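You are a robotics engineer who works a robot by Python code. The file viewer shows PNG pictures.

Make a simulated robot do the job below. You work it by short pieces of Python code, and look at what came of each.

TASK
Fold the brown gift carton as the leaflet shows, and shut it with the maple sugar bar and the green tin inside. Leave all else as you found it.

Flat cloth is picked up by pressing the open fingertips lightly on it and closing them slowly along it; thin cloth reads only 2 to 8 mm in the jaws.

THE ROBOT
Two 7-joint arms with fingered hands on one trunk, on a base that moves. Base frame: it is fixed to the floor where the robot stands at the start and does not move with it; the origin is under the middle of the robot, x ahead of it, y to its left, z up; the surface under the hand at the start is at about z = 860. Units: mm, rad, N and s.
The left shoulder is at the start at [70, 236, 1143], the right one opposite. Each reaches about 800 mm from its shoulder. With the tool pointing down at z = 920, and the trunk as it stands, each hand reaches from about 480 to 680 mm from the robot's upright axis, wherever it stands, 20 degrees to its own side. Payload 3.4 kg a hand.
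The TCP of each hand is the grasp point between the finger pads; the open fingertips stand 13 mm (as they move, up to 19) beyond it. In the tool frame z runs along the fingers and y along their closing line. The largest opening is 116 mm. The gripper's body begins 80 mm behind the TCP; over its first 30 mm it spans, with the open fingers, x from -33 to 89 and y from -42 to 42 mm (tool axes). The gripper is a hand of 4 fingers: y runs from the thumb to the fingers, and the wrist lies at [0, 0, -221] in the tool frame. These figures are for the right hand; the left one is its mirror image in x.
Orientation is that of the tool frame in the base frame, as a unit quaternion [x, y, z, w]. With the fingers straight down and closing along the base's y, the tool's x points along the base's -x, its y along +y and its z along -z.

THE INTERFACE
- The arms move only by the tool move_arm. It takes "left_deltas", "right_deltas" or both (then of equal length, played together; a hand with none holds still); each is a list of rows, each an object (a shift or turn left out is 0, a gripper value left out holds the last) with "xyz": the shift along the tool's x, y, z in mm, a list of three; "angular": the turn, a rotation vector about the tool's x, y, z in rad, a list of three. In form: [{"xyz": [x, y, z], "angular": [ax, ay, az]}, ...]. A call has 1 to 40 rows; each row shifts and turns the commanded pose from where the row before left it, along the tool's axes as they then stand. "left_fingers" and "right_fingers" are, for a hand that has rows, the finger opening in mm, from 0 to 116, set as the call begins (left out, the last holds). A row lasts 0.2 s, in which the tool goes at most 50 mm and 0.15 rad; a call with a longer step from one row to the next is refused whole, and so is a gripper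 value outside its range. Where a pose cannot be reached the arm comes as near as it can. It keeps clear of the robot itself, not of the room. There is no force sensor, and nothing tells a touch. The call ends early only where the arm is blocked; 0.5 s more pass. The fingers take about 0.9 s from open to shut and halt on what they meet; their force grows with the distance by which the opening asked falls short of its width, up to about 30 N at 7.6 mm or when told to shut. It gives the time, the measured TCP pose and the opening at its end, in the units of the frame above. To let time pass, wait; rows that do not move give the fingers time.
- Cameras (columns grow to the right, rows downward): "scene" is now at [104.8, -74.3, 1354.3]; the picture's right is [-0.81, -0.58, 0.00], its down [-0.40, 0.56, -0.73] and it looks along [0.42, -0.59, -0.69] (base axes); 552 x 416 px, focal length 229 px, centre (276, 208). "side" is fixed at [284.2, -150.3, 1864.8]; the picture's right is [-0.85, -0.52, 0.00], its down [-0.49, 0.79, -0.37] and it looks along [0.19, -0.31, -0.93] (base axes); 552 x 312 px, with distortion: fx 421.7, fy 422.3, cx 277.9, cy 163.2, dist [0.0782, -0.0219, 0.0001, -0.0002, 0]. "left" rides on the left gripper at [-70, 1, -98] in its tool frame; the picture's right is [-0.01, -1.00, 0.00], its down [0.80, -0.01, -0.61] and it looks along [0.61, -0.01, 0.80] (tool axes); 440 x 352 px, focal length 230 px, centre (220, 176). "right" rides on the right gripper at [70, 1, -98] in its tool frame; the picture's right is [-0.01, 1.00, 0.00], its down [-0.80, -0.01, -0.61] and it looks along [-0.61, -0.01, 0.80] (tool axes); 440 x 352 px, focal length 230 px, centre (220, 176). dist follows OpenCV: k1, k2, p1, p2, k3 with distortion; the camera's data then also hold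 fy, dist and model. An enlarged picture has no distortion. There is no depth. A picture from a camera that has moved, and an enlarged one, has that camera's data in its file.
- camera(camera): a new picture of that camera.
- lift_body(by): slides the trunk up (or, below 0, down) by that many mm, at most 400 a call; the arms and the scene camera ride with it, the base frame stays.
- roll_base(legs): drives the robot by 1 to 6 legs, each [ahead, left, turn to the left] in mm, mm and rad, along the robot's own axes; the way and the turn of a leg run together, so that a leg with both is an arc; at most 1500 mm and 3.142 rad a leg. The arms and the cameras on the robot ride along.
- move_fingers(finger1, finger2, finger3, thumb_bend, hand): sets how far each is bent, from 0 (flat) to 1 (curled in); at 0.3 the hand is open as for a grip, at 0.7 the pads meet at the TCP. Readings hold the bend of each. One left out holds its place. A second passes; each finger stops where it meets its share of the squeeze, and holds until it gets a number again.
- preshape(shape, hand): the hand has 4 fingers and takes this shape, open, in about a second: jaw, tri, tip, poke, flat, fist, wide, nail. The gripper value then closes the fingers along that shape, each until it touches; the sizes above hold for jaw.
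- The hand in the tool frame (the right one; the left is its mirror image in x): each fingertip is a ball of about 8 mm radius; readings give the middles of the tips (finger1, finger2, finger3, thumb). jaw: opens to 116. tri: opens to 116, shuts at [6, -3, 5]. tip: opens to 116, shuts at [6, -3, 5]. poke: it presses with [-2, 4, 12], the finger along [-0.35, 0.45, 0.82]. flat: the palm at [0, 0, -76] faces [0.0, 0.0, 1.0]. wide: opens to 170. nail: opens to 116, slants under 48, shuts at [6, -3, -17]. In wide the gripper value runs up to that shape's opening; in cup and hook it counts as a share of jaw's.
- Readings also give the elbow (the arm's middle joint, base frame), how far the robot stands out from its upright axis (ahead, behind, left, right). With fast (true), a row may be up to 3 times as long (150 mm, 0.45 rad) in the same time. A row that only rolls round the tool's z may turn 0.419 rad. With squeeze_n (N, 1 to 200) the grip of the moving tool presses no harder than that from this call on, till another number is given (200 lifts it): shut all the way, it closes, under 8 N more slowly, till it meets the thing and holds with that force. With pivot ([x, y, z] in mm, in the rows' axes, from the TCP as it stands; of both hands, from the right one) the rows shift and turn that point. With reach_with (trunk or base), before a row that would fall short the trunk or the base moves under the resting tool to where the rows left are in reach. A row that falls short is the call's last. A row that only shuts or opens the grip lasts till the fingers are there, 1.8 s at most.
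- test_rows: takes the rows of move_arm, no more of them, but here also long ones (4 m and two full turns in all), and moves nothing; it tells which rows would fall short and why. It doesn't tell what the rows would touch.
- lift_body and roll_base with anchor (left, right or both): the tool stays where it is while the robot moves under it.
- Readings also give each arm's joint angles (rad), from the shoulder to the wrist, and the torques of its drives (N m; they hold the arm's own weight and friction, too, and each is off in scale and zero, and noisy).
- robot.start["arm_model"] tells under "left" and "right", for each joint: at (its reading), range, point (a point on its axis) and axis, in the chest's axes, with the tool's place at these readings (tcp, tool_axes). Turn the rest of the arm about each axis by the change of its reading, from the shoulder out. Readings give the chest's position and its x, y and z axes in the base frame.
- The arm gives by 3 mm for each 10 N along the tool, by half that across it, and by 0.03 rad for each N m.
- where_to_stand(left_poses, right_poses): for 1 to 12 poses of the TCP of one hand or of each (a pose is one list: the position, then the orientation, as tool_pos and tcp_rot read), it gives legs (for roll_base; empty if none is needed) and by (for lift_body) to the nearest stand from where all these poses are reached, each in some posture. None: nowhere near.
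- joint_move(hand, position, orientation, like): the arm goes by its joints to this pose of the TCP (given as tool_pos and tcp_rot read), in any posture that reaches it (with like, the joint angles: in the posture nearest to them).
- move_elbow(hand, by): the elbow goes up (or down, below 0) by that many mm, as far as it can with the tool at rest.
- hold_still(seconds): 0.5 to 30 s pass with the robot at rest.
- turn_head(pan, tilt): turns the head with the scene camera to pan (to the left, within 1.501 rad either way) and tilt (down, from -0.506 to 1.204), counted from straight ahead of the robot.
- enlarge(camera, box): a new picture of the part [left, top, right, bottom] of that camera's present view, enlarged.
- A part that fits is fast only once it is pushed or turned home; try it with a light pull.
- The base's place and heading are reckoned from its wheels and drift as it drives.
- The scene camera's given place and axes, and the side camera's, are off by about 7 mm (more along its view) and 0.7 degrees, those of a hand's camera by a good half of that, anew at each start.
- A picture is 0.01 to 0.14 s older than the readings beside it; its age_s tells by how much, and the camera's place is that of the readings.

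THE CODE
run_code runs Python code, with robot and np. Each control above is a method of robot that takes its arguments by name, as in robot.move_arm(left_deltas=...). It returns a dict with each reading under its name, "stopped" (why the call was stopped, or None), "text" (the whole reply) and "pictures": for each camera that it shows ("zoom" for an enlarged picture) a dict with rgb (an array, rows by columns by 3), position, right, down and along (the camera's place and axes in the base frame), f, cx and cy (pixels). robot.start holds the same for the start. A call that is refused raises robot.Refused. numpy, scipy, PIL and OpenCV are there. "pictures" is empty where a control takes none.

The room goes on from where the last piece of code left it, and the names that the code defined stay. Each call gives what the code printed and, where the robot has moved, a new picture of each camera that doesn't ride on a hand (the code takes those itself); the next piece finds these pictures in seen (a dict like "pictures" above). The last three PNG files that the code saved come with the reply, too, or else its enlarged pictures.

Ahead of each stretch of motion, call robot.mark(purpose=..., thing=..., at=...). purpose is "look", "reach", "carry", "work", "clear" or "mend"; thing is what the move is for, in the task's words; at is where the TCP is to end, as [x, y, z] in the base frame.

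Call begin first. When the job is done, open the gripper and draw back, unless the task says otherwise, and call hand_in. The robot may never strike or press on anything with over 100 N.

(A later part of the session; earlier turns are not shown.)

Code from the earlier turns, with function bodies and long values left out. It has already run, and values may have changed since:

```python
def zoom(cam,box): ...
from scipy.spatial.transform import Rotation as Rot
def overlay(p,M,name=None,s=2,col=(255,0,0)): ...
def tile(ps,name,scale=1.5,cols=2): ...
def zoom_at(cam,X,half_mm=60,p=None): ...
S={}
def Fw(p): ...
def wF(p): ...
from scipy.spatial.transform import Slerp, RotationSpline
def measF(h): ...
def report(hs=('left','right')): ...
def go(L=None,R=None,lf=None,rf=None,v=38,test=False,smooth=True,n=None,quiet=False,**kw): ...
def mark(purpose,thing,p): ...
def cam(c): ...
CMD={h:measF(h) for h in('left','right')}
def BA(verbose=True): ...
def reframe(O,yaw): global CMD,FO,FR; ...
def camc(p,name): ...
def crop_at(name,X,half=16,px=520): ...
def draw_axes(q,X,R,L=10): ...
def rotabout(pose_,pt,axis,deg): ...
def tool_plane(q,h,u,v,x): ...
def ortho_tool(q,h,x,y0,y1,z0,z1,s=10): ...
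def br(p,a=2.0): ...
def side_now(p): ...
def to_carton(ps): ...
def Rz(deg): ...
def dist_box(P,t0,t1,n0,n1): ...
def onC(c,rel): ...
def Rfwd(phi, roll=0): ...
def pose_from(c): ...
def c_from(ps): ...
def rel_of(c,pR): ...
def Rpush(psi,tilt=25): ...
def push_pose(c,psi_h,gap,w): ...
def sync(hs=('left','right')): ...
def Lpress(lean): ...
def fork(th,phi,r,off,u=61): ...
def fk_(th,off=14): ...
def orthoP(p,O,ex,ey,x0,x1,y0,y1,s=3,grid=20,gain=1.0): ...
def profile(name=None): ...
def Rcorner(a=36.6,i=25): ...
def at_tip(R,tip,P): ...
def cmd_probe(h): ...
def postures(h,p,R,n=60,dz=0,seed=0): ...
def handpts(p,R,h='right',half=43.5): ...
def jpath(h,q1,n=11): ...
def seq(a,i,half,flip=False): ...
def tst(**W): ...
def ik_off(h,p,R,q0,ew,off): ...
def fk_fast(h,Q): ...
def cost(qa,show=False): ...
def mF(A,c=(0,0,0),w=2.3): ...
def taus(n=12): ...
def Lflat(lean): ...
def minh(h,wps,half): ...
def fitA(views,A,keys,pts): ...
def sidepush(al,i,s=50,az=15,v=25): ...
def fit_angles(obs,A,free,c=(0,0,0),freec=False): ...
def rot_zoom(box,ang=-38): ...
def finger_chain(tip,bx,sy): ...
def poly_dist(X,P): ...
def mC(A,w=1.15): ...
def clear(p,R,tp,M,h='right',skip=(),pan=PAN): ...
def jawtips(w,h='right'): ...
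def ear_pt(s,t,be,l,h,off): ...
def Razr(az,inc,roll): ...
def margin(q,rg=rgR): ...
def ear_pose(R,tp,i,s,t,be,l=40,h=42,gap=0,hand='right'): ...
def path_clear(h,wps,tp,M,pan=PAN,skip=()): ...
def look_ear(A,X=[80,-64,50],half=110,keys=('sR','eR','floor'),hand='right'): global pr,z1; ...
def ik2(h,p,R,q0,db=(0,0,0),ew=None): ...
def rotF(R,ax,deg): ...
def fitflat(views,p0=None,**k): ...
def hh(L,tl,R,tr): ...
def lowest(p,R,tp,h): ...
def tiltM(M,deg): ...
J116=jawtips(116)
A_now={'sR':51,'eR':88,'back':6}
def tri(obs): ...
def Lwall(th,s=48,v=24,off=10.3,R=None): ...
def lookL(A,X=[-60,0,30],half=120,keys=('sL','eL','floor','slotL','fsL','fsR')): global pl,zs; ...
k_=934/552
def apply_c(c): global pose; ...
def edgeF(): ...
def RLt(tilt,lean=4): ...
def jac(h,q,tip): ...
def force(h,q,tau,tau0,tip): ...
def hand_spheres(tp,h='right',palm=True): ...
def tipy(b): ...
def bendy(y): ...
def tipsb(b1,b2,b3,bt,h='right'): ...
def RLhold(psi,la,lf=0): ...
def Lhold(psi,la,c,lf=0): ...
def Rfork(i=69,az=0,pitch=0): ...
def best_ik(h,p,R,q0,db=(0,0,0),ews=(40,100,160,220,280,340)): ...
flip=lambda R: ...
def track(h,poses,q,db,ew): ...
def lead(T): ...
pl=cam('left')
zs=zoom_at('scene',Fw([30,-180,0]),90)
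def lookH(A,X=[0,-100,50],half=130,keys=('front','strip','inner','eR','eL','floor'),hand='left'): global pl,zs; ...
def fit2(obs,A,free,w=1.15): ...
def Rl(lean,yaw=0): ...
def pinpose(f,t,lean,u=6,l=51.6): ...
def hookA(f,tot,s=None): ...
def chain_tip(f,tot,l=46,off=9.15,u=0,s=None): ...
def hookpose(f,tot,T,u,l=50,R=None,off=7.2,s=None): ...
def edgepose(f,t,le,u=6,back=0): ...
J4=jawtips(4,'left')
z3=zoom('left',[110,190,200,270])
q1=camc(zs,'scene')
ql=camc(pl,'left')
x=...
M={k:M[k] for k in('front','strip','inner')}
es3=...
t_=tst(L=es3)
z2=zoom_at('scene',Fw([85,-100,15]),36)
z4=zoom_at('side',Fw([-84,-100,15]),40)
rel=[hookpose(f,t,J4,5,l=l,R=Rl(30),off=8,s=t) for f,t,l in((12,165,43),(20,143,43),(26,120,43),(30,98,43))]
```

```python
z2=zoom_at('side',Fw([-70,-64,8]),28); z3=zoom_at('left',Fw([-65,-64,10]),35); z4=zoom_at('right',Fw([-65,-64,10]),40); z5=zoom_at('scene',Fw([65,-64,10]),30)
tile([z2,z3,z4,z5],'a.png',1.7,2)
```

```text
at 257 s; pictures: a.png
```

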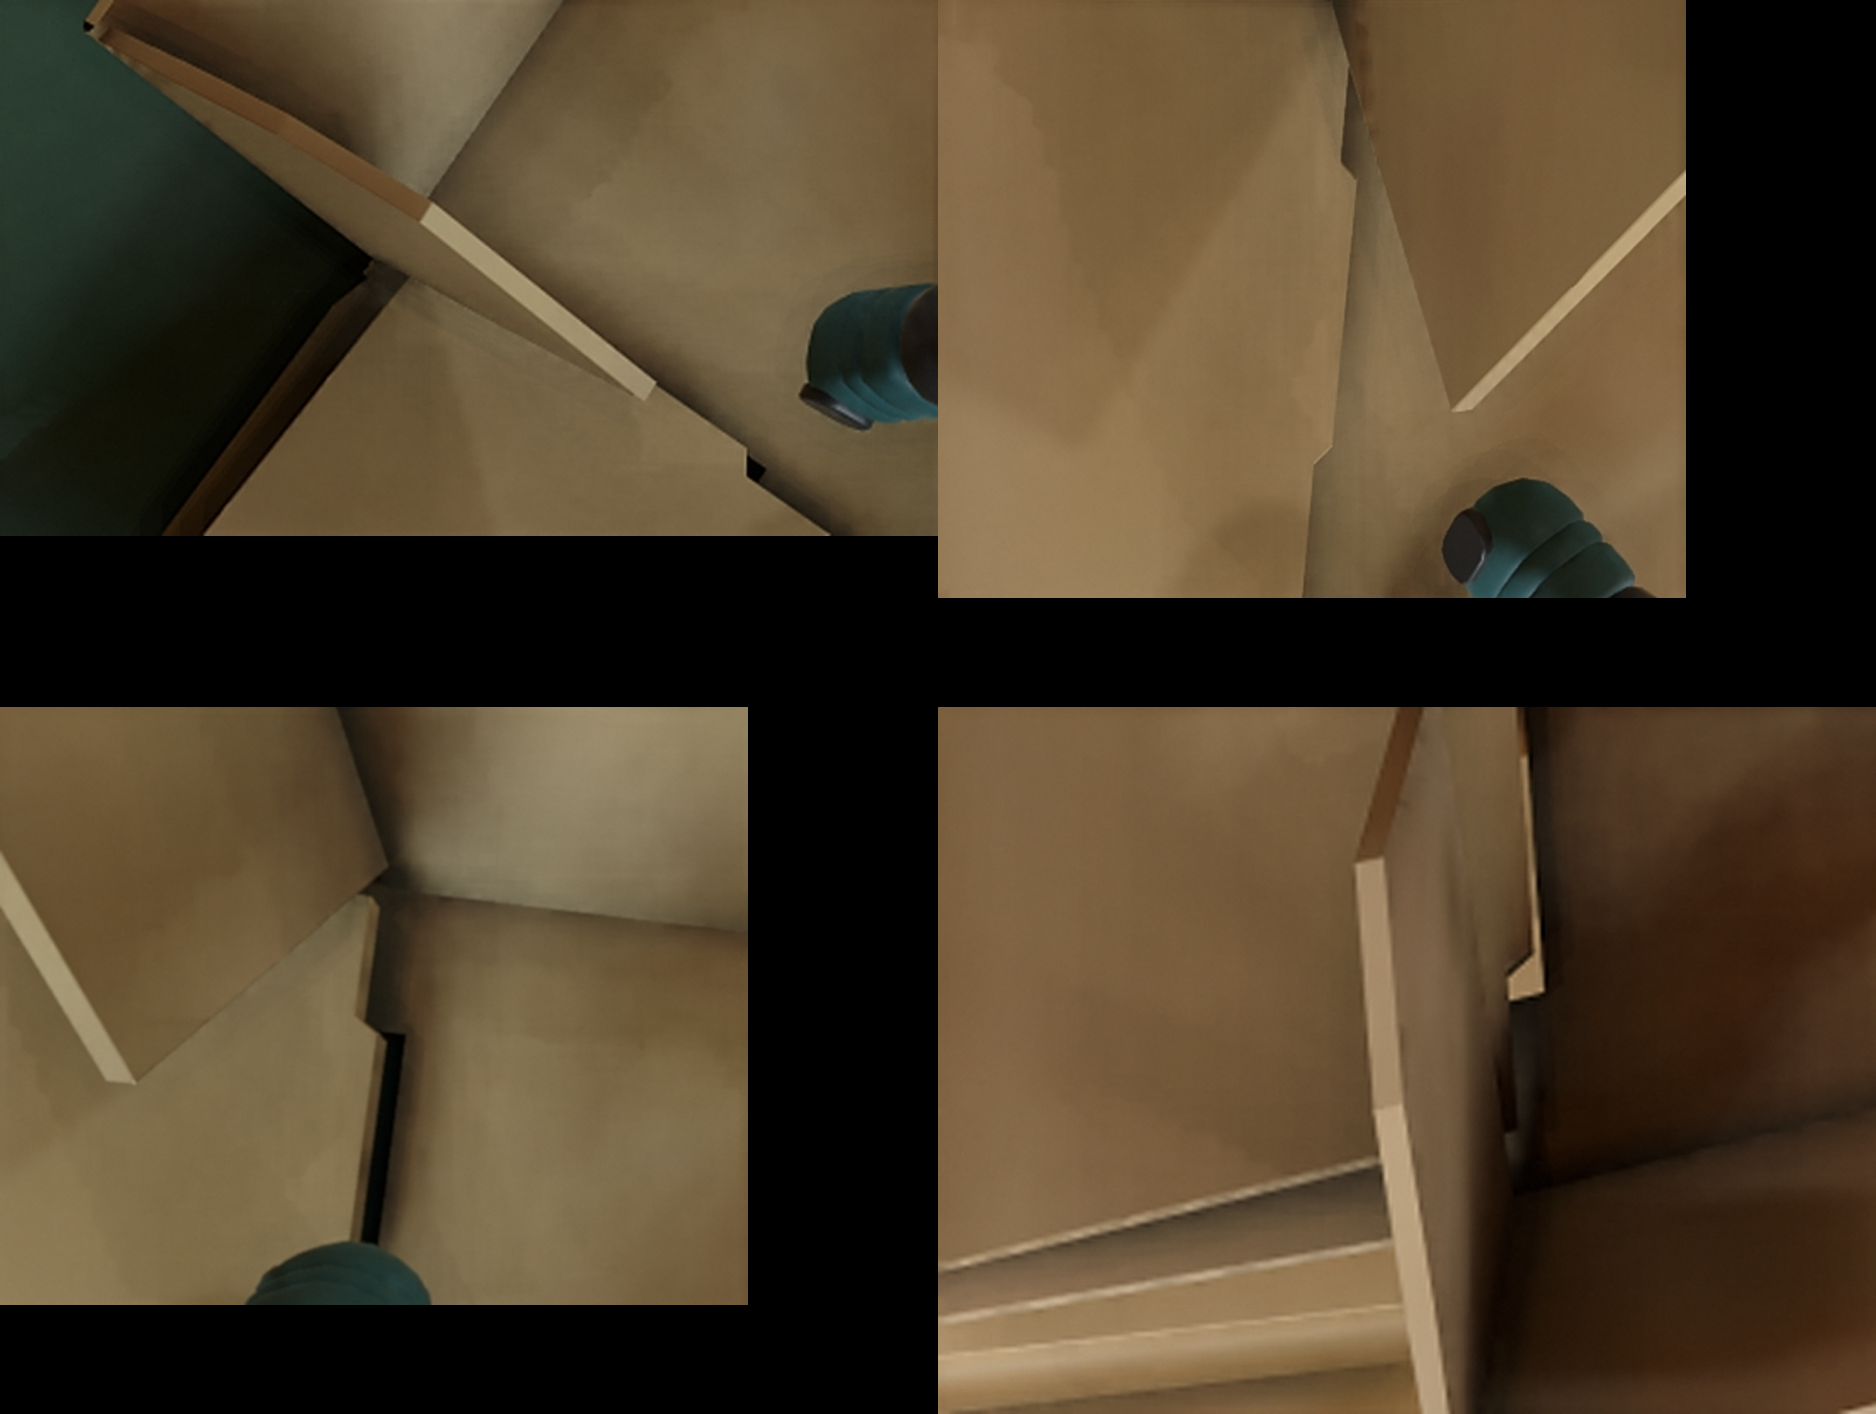

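```python
import time
report()
lookH({'front':12,'strip':165,'inner':0})
ps=zoom_at('side',Fw([0,0,30]),200); pr=cam('right'); sc=cam('scene')
tile([br(ps,1.0),pr['rgb'],sc['rgb'],pl['rgb']],'b.png',1.6)
```

```text
left pos [  -3.4 -130.5  105.1] err [-0.4  0.3  0.7] rot [0.26 0.06 0.14] w 4.4 bend [0.69, 0.68, 0.69, 0.68] elbow [ 155. -450.  436.]
   tips [[-22.6, -137.3, 96.3], [15.7, -137.8, 96.6], [15.2, -119.8, 104.4], [-21.1, -120.1, 106.0]]
   q [1.244, 1.485, -1.766, 2.238, -1.662, 0.829, -0.656] tau [3.9, 1.95, 8.38, 0.19, 0.29, -0.32, 0.03]
right pos [-15.5  27.4  27.1] err [ 1.7 -2.5  8.7] rot [-0.02 -0.01  0.08] w 116.0 bend [0.3, 0.3, 0.3, 0.28] elbow [265. 319. 208.]
   tips [[-42.8, 89.7, 35.1], [-13.3, 94.7, 11.6], [5.0, -36.0, 11.5], [-23.1, -40.3, 34.6]]
   q [0.426, 0.202, -1.337, 1.735, -0.099, -1.269, 2.611] tau [2.23, 0.11, -0.07, -0.33, 0.85, -0.43, -0.04]
at 257 s; pictures: a.png, b.png
```

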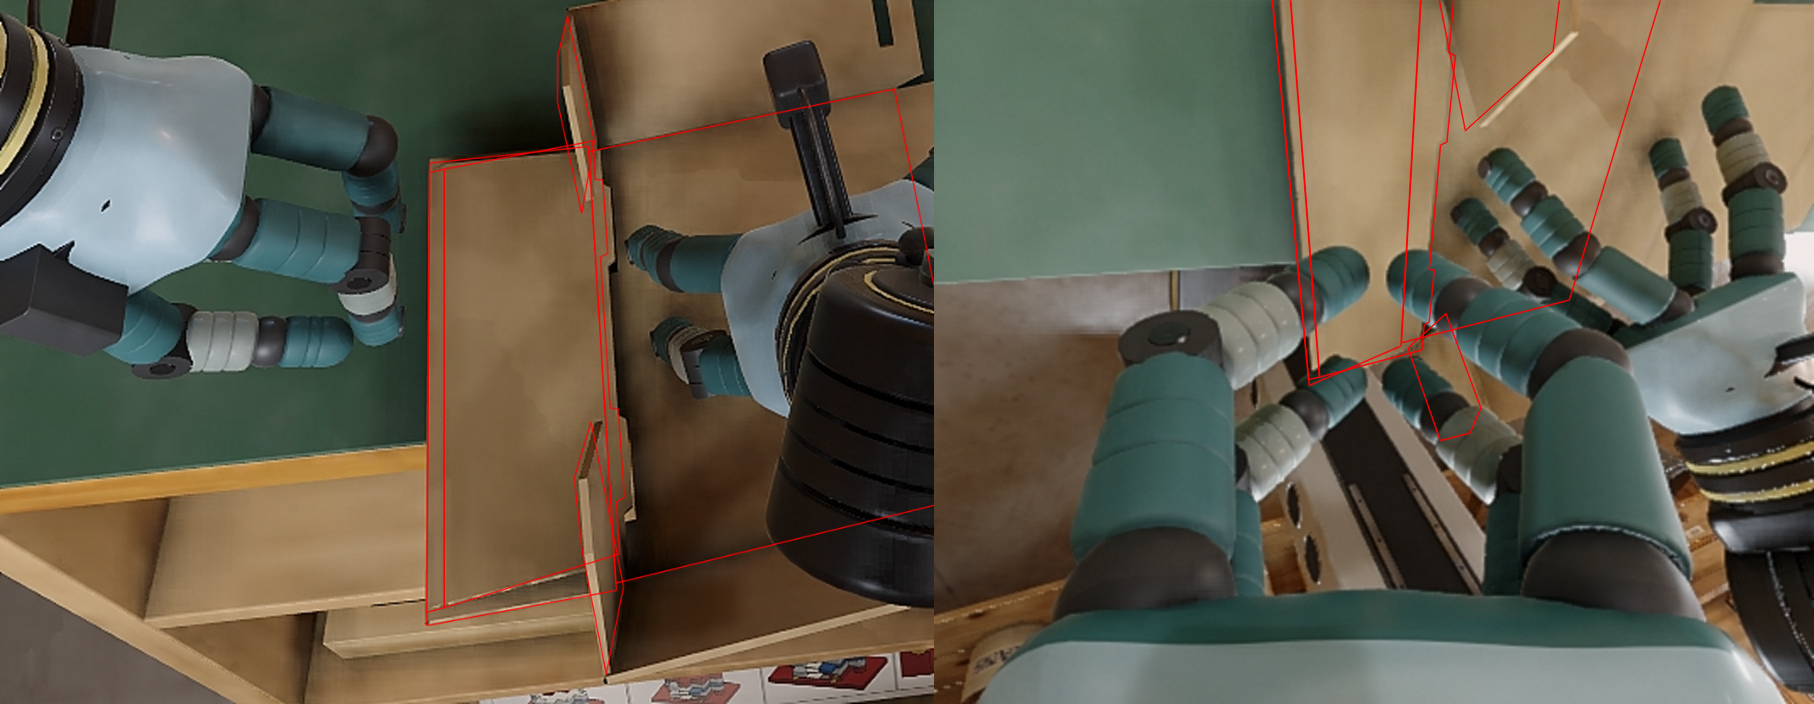

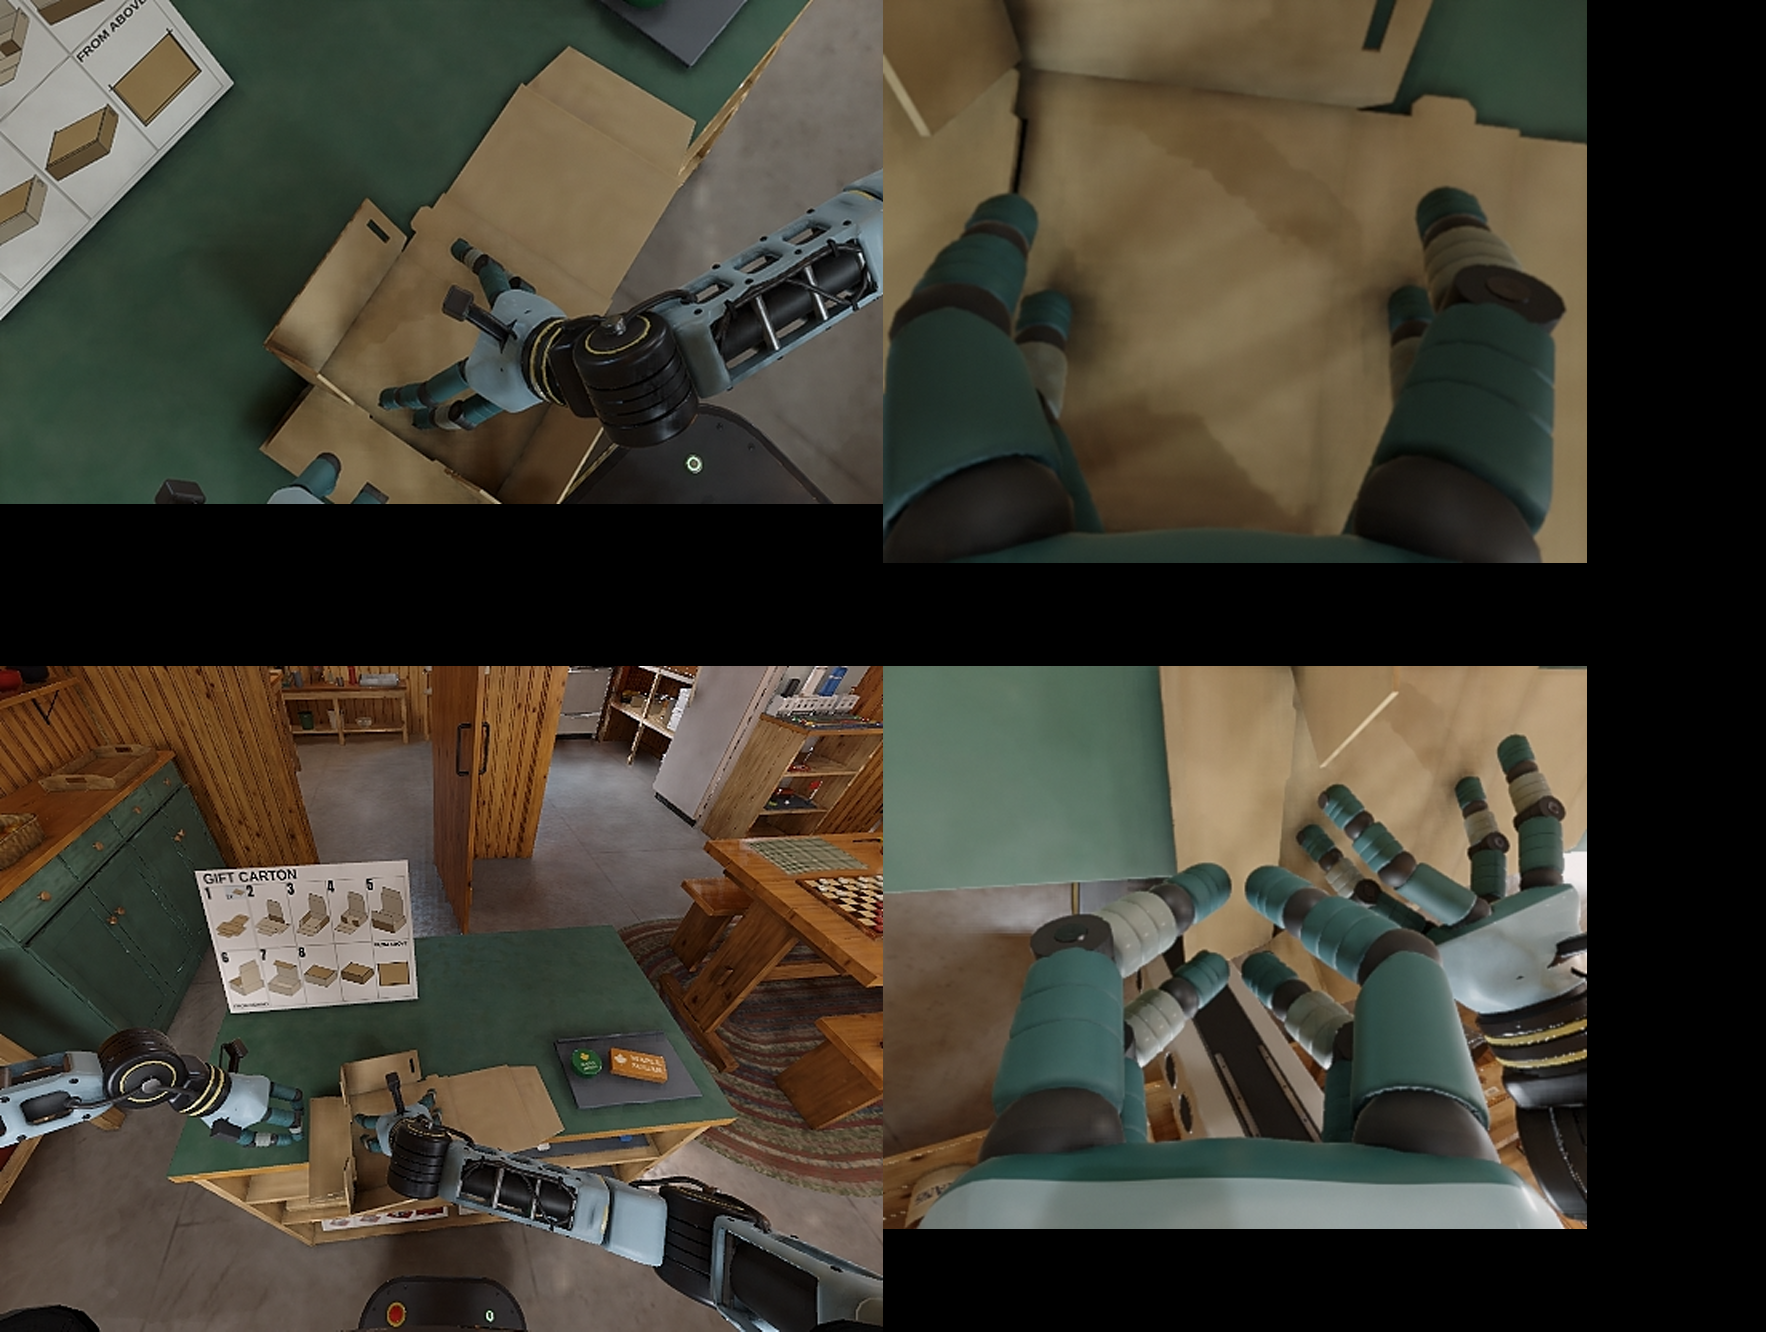

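```python
z1=zoom_at('scene',Fw([75,-65,15]),45); z2=zoom_at('scene',Fw([-75,-65,15]),45); z3=zoom_at('side',Fw([-70,-65,15]),50); z4=zoom_at('right',Fw([-80,-62,15]),35)
tile([br(z,1.4) for z in(z1,z2,z3,z4)],'b.png',1.5)
Rp=Lpress(0); TL=jawtips(116,'left')
M=mC({**A_now,'front':12,'strip':165,'inner':0})
RR=measF('right'); tR=np.array(S['right_fingertips'])
for v in(-100,-92,-85,-77):
    p=np.array([0,v,57.]); print(v,hh((p,Rp),TL,RR,tR),clear(p,Rp,TL,M,'left',pan=['inner','eL','eR','sL','sR']))
print(tst(L=[([0,-112,85],Rp),([0,-96,57],Rp),([0,-77,57],Rp),([0,-80,120],Rp)]))
print(np.degrees(Rot.from_matrix(Rp@CMD['left'][1].T).as_rotvec()))
```

```text
-100 (45.7, '3d0.0', 'Td0.0') {'inner': (25.7, '2d0.0'), 'eL': (6.7, '3d0.4'), 'eR': (6.4, '2d0.3'), 'sL': (40.0, '3d0.0'), 'sR': (41.7, '2d0.0')}
-92 (40.7, '3d0.0', 'Td0.0') {'inner': (25.2, '2d0.0'), 'eL': (-1.3, '3d0.4'), 'eR': (-1.6, '2d0.3'), 'sL': (37.8, '3d0.0'), 'sR': (39.5, '2d0.0')}
-85 (37.0, '3d0.0', 'Td0.0') {'inner': (24.9, '2d0.0'), 'eL': (-8.2, '3d0.4'), 'eR': (-8.6, '2d0.3'), 'sL': (37.0, '3d0.0'), 'sR': (38.7, '2d0.0')}
-77 (33.5, '2d0.1', '3p0.2') {'inner': (24.7, '2d0.0'), 'eL': (-2.9, '3d0.4'), 'eR': (-2.3, '2d0.3'), 'sL': (36.9, '3d0.0'), 'sR': (38.6, '2d0.0')}
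every row is in reach
[-18.825 -18.825  88.563]
at 257 s; pictures: scene, side, b.png
```

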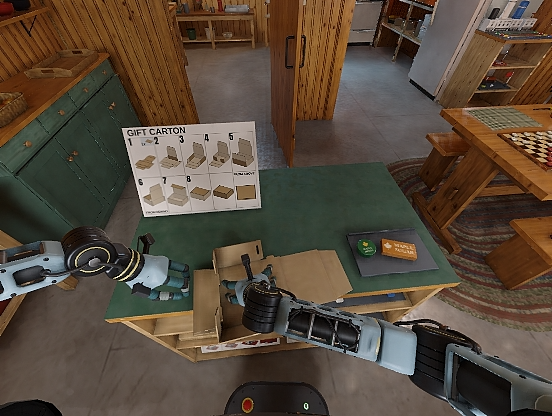

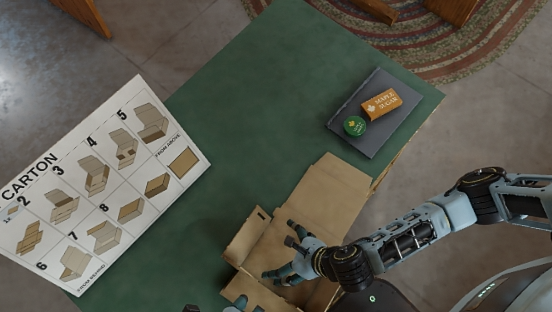

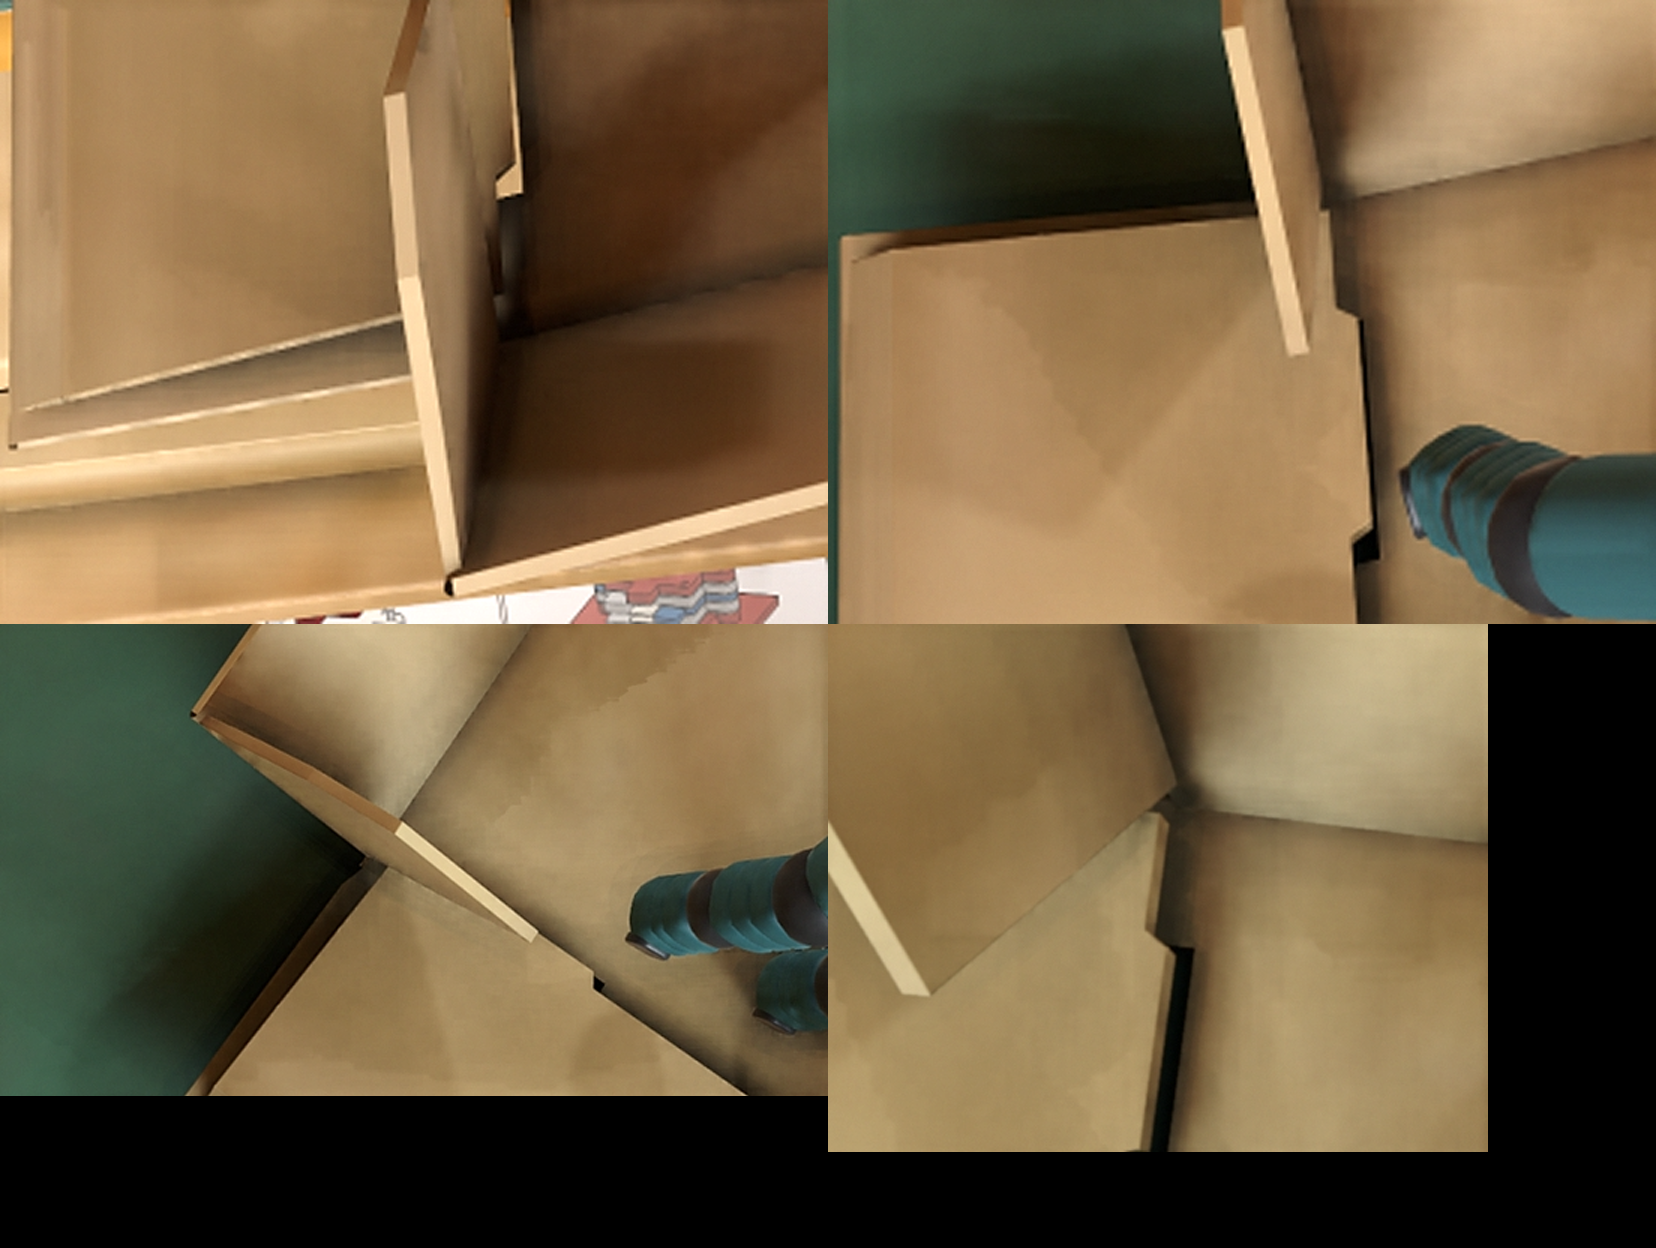

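```python
for d in(20,30,35):
    M=mC({**A_now,'eR':89+d,'eL':89+d}); print(d,clear(*RR,tR,M,'right',pan=['eR','eL']),[ (v,clear(np.array([0,v,52.]),Rp,TL,M,'left',pan=['eR','eL'])) for v in(-77,-72,-67,-62)])
M=mC({**A_now,'front':12,'strip':165,'inner':0})
W=[([0,-122,92],Slerp([0,1],Rot.from_matrix([CMD['left'][1],Rp]))(.6).as_matrix()),([0,-104,60],Rp),([0,-92,52],Rp)]
print(path_clear('left',W,TL,M,pan=['inner','eL','eR']))
```

```text
20 {'eR': (16.7, '3d1.0'), 'eL': (10.8, 'Td0.0')} [(-77, {'eR': (0.0, '2d0.0'), 'eL': (-0.5, '3d0.0')}), (-72, {'eR': (-4.7, '2d0.0'), 'eL': (-5.2, '3d0.0')}), (-67, {'eR': (-8.9, '2d0.0'), 'eL': (-8.5, '3d0.1')}), (-62, {'eR': (-7.7, '2d0.3'), 'eL': (-8.3, '3d0.4')})]
30 {'eR': (12.9, '3d1.0'), 'eL': (14.4, 'Td0.0')} [(-77, {'eR': (7.5, '2d0.0'), 'eL': (6.8, '3d0.0')}), (-72, {'eR': (3.2, '2d0.0'), 'eL': (2.4, '3d0.0')}), (-67, {'eR': (-1.2, '2d0.0'), 'eL': (-1.9, '3d0.0')}), (-62, {'eR': (-5.6, '2d0.0'), 'eL': (-6.3, '3d0.0')})]
35 {'eR': (13.3, '3d1.0'), 'eL': (17.9, 'Td0.0')} [(-77, {'eR': (11.1, '2d0.0'), 'eL': (10.3, '3d0.0')}), (-72, {'eR': (7.0, '2d0.0'), 'eL': (6.1, '3d0.0')}), (-67, {'eR': (2.8, '2d0.0'), 'eL': (2.0, '3d0.0')}), (-62, {'eR': (-1.3, '2d0.0'), 'eL': (-2.2, '3d0.0')})]
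[('eL', 54.7, 'Td0.0'), ('eL', 49.9, 'Td0.0'), ('eL', 43.0, 'Td0.0'), ('eL', 36.6, 'Td0.0'), ('eL', 31.5, 'Td0.0'), ('eL', 28.2, 'Td0.0'), ('eL', 27.4, 'Td0.0'), ('eL', 23.5, '3d0.0'), ('eL', 15.3, '3d0.0'), ('eL', 9.6, '3d0.0'), ('eL', 8.3, '3d0.0'), ('eL', 10.7, '3d0.0'), ('eR', 10.2, '2d0.3'), ('eR', -1.8, '2d0.4')]
at 257 s; pictures: none, as the robot has not moved
```

```python
mark('mend','gift carton: free the inner front wall from under the ears',[0,-76,52])
r=go(L=W+[([0,-76,52],Rp)],lf=116)
lookH({'front':12,'strip':165,'inner':0,'eL':110,'eR':110},X=[0,-70,30],half=120)
z4=zoom_at('right',Fw([-80,-62,15]),50); z1=zoom_at('scene',Fw([60,-65,15]),60)
tile([br(z,1.3) for z in(z1,z4)],'b.png',1.5); report(['right'])
```

```text
t 260.8 15 rows
left pos [  1.7 -75.5  53.1] err [1.7 0.5 1.1] rot [ 0.16  0.   -0.25] w 115.4 bend [0.3, 0.3, 0.3, 0.3] elbow [  54. -357.  380.]
   tips [[67.1, -95.0, 47.9], [68.1, -56.8, 48.5], [-64.7, -55.9, 48.9], [-64.6, -92.8, 49.8]]
   q [1.178, 0.935, -1.756, 2.082, -2.039, 1.264, 1.473] tau [6.24, 1.05, 8.38, 1.27, 0.1, -0.29, -0.05]
right pos [-15.5  27.4  27.2] err [ 1.7 -2.5  8.8] rot [0.09 0.   0.04] w 116.1 bend [0.3, 0.3, 0.3, 0.28] elbow [269. 314. 207.]
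   tips [[-42.7, 89.7, 35.3], [-13.3, 94.7, 11.8], [4.9, -36.0, 11.5], [-23.2, -40.3, 34.6]]
   q [0.424, 0.201, -1.339, 1.731, -0.103, -1.269, 2.611] tau [2.06, 1.06, -0.01, -0.53, 0.92, -0.39, 0.0]
at 261 s; pictures: scene, side, a.png, b.png
```

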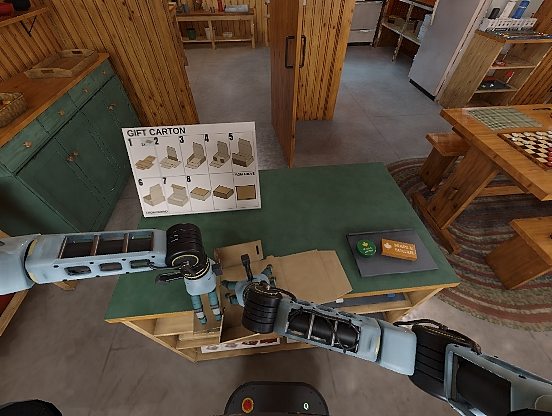

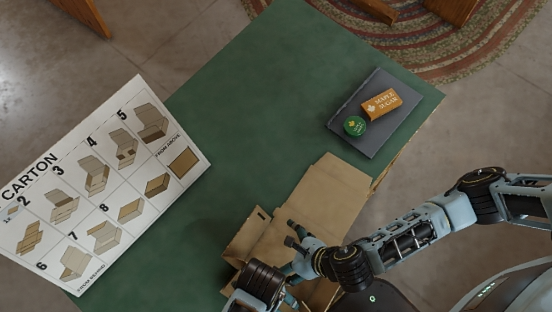

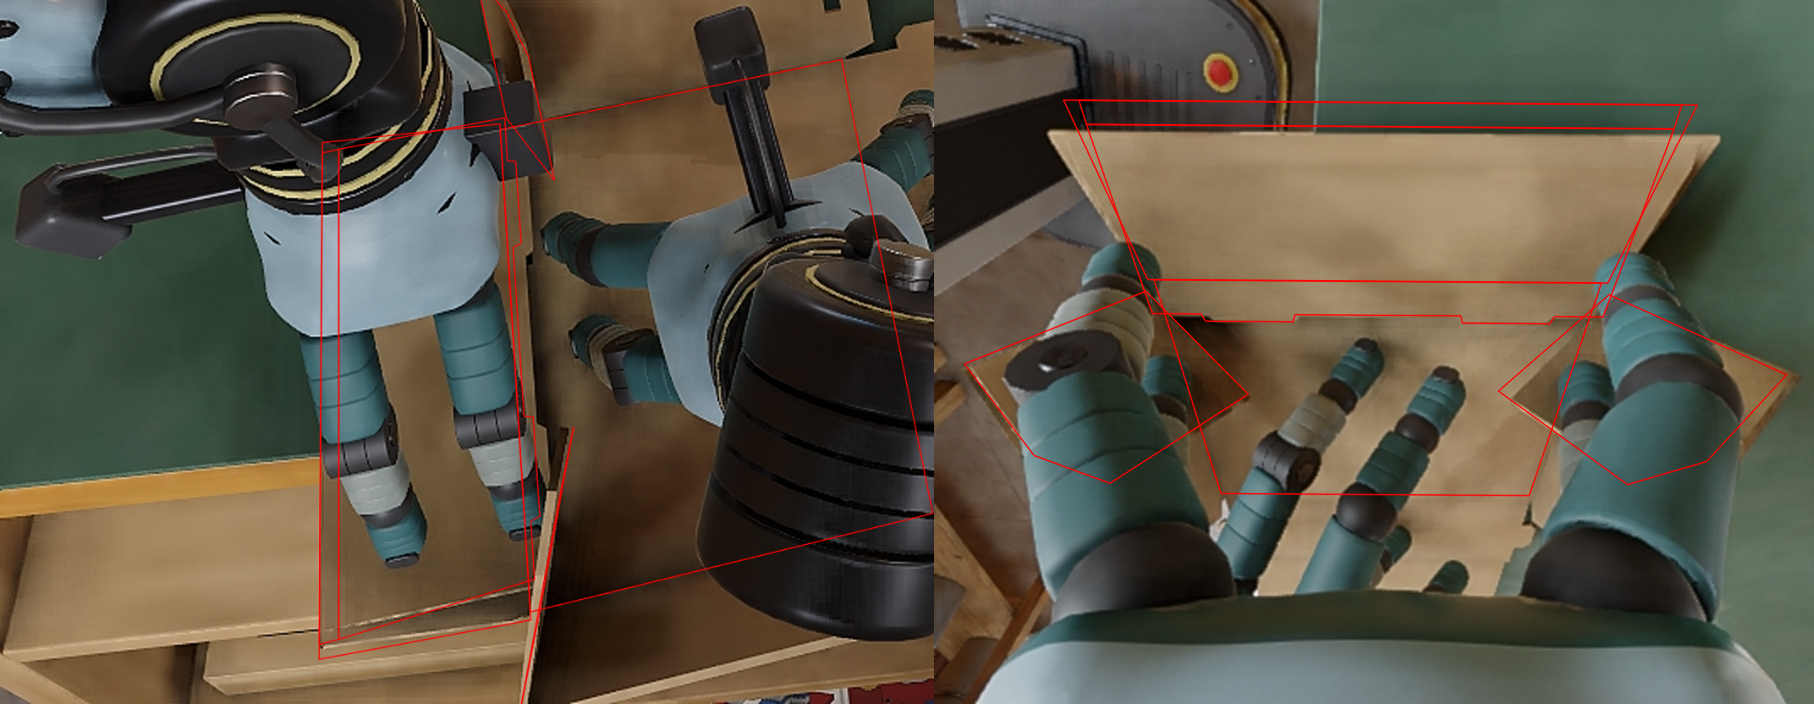

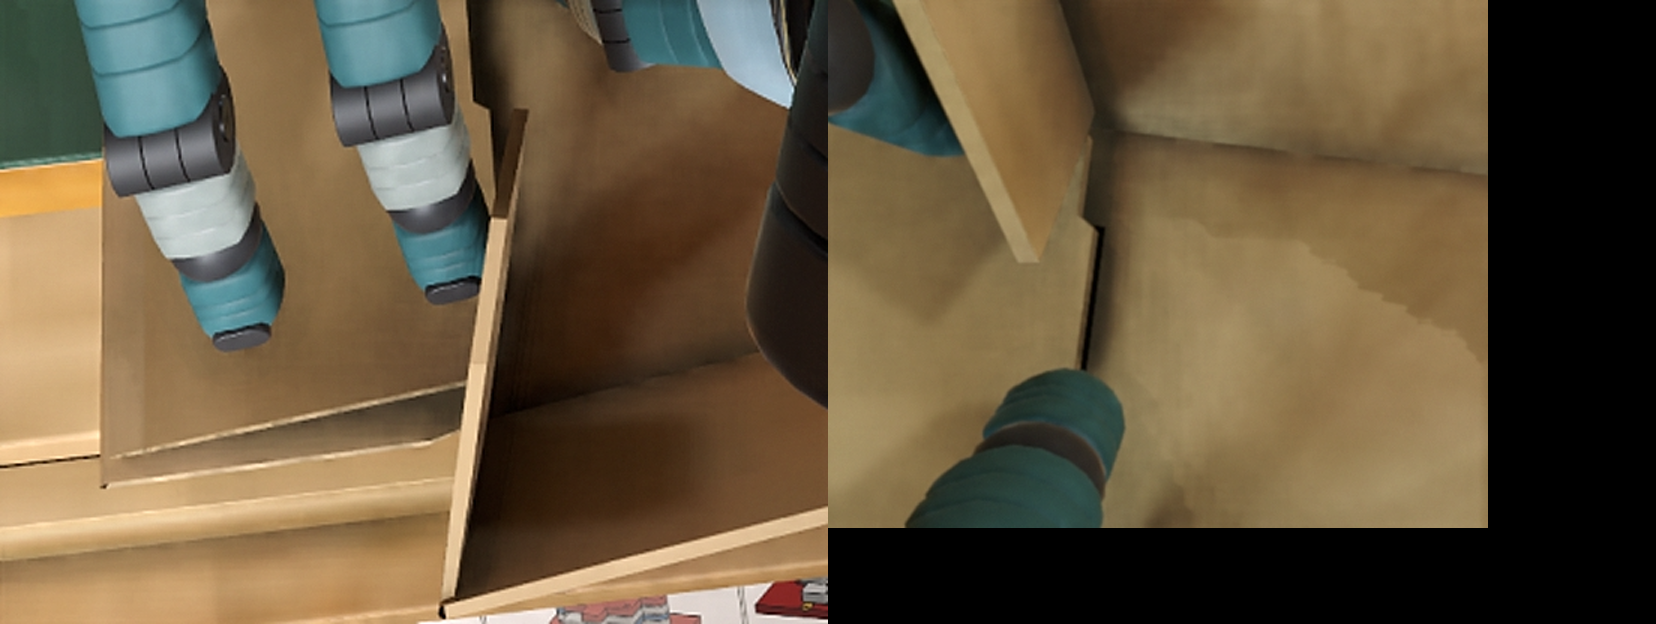

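```python
q=camc(pl,'left')
fit2([(q,('front',2),np.array([(1047-934)/2,131/2])),(q,('front',1),np.array([(1720-934)/2,136/2]))],{**A_now},['front'])
mark('mend','gift carton: free the inner front wall from under the ears',[-1,-66,51])
r=go(L=[([-1,-66,51],Rp)],n=4)
lookH({'front':20,'strip':172,'inner':0,'eL':122,'eR':122},X=[0,-70,30],half=120)
z4=zoom_at('right',Fw([-80,-62,15]),50); z1=zoom_at('scene',Fw([60,-65,15]),60)
tile([br(z,1.3) for z in(z1,z4)],'b.png',1.5)
```

```text
{'front': 25.3} res [-2.  -0.5 -0.1 -0.4]
t 262.1 4 rows
left pos [ -0.6 -64.7  52.3] err [0.4 1.3 1.3] rot [ 0.16  0.   -0.25] w 114.7 bend [0.3, 0.3, 0.3, 0.3] elbow [  50. -346.  374.]
   tips [[64.8, -84.2, 47.1], [65.9, -46.0, 47.7], [-66.9, -45.8, 47.5], [-66.9, -82.0, 49.0]]
   q [1.176, 0.899, -1.749, 2.061, -2.035, 1.271, 1.485] tau [6.88, 0.86, 8.31, 1.34, 0.15, -0.16, -0.06]
at 262 s; pictures: scene, side, a.png, b.png
```

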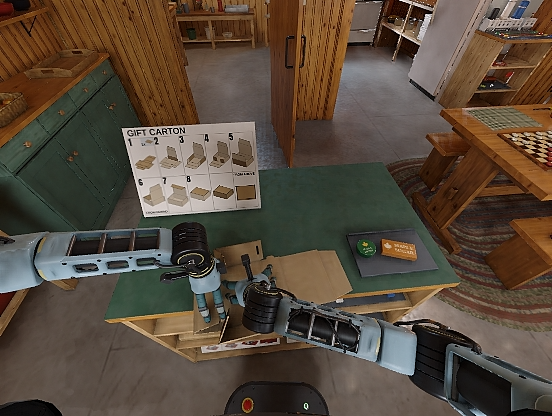

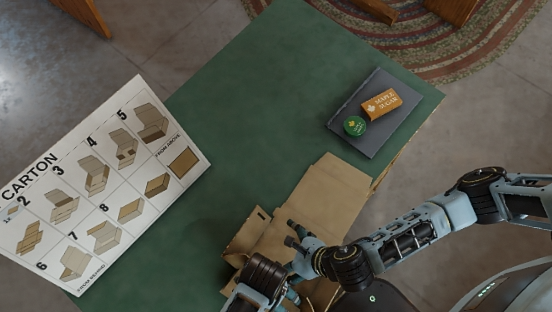

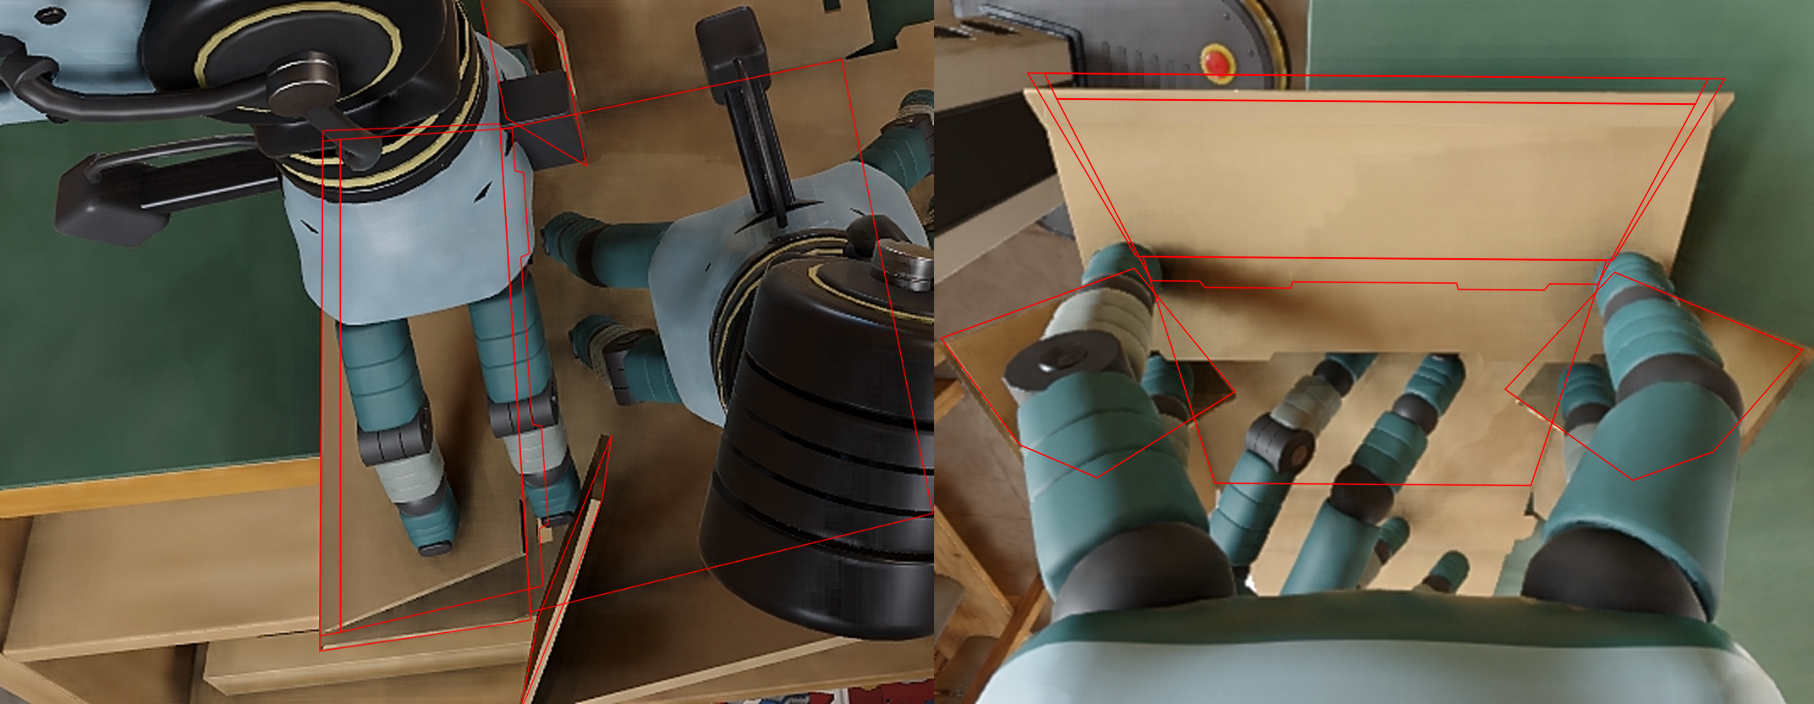

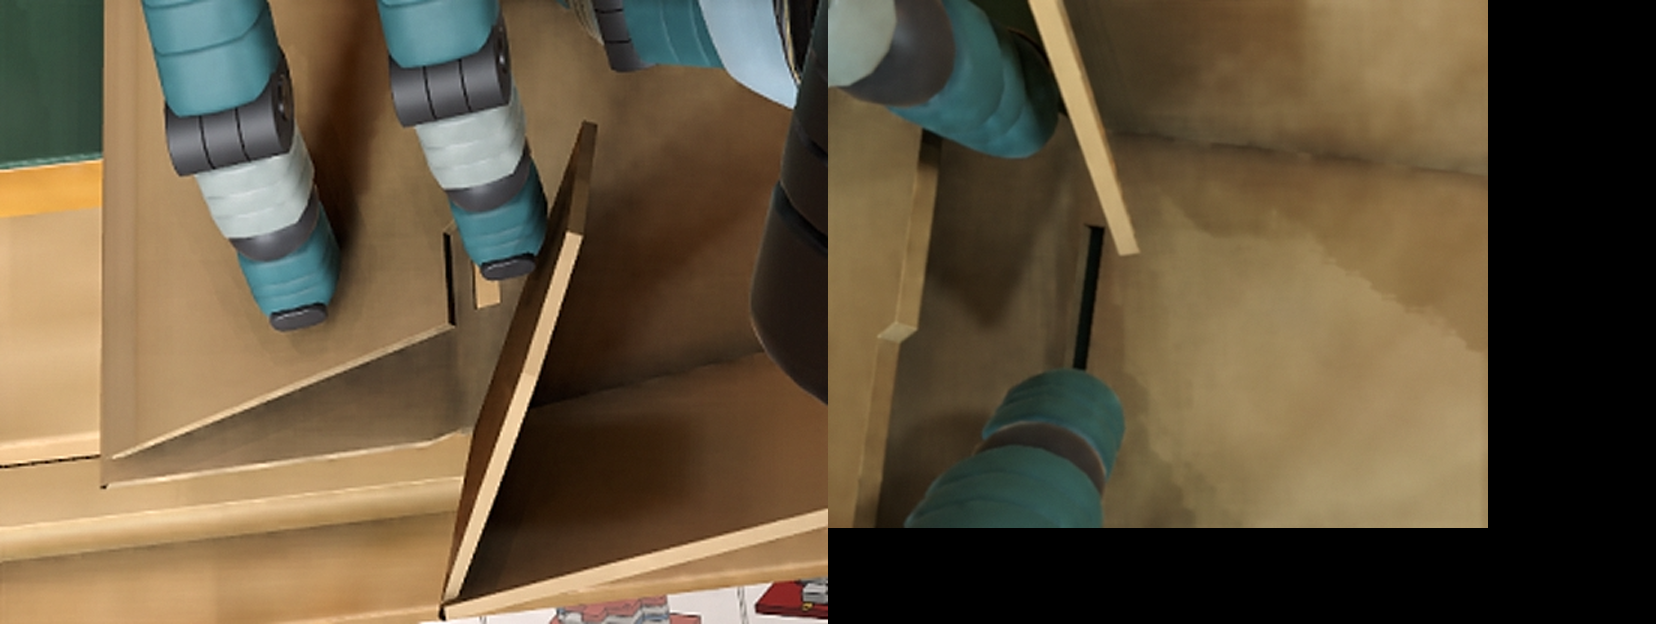

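```python
mark('clear','gift carton inner front wall',[-15,-72,135])
r=go(L=[([-1,-67,75],Rp),([-3,-71,100],Rp),([-15,-72,135],Rp)],v=25)
lookH({'front':28,'strip':84,'inner':0},X=[0,-70,40],half=130)
z4=cam('right'); z1=zoom_at('scene',Fw([70,-95,40]),70)
tile([br(z,1.3) for z in(z1,z4)],'b.png',1.5)
```

```text
t 263.9 6 rows
left pos [-15.9 -71.4 136.7] err [-0.9  0.6  1.7] rot [ 0.16  0.   -0.25] w 115.2 bend [0.3, 0.3, 0.29, 0.3] elbow [  50. -366.  406.]
   tips [[49.5, -90.9, 131.5], [50.5, -52.7, 132.1], [-82.6, -52.1, 133.1], [-82.3, -90.3, 132.3]]
   q [1.309, 0.981, -1.621, 2.168, -1.843, 1.431, 1.44] tau [7.42, 0.37, 9.18, 0.26, 0.22, 0.14, 0.04]
at 264 s; pictures: scene, side, a.png, b.png
```

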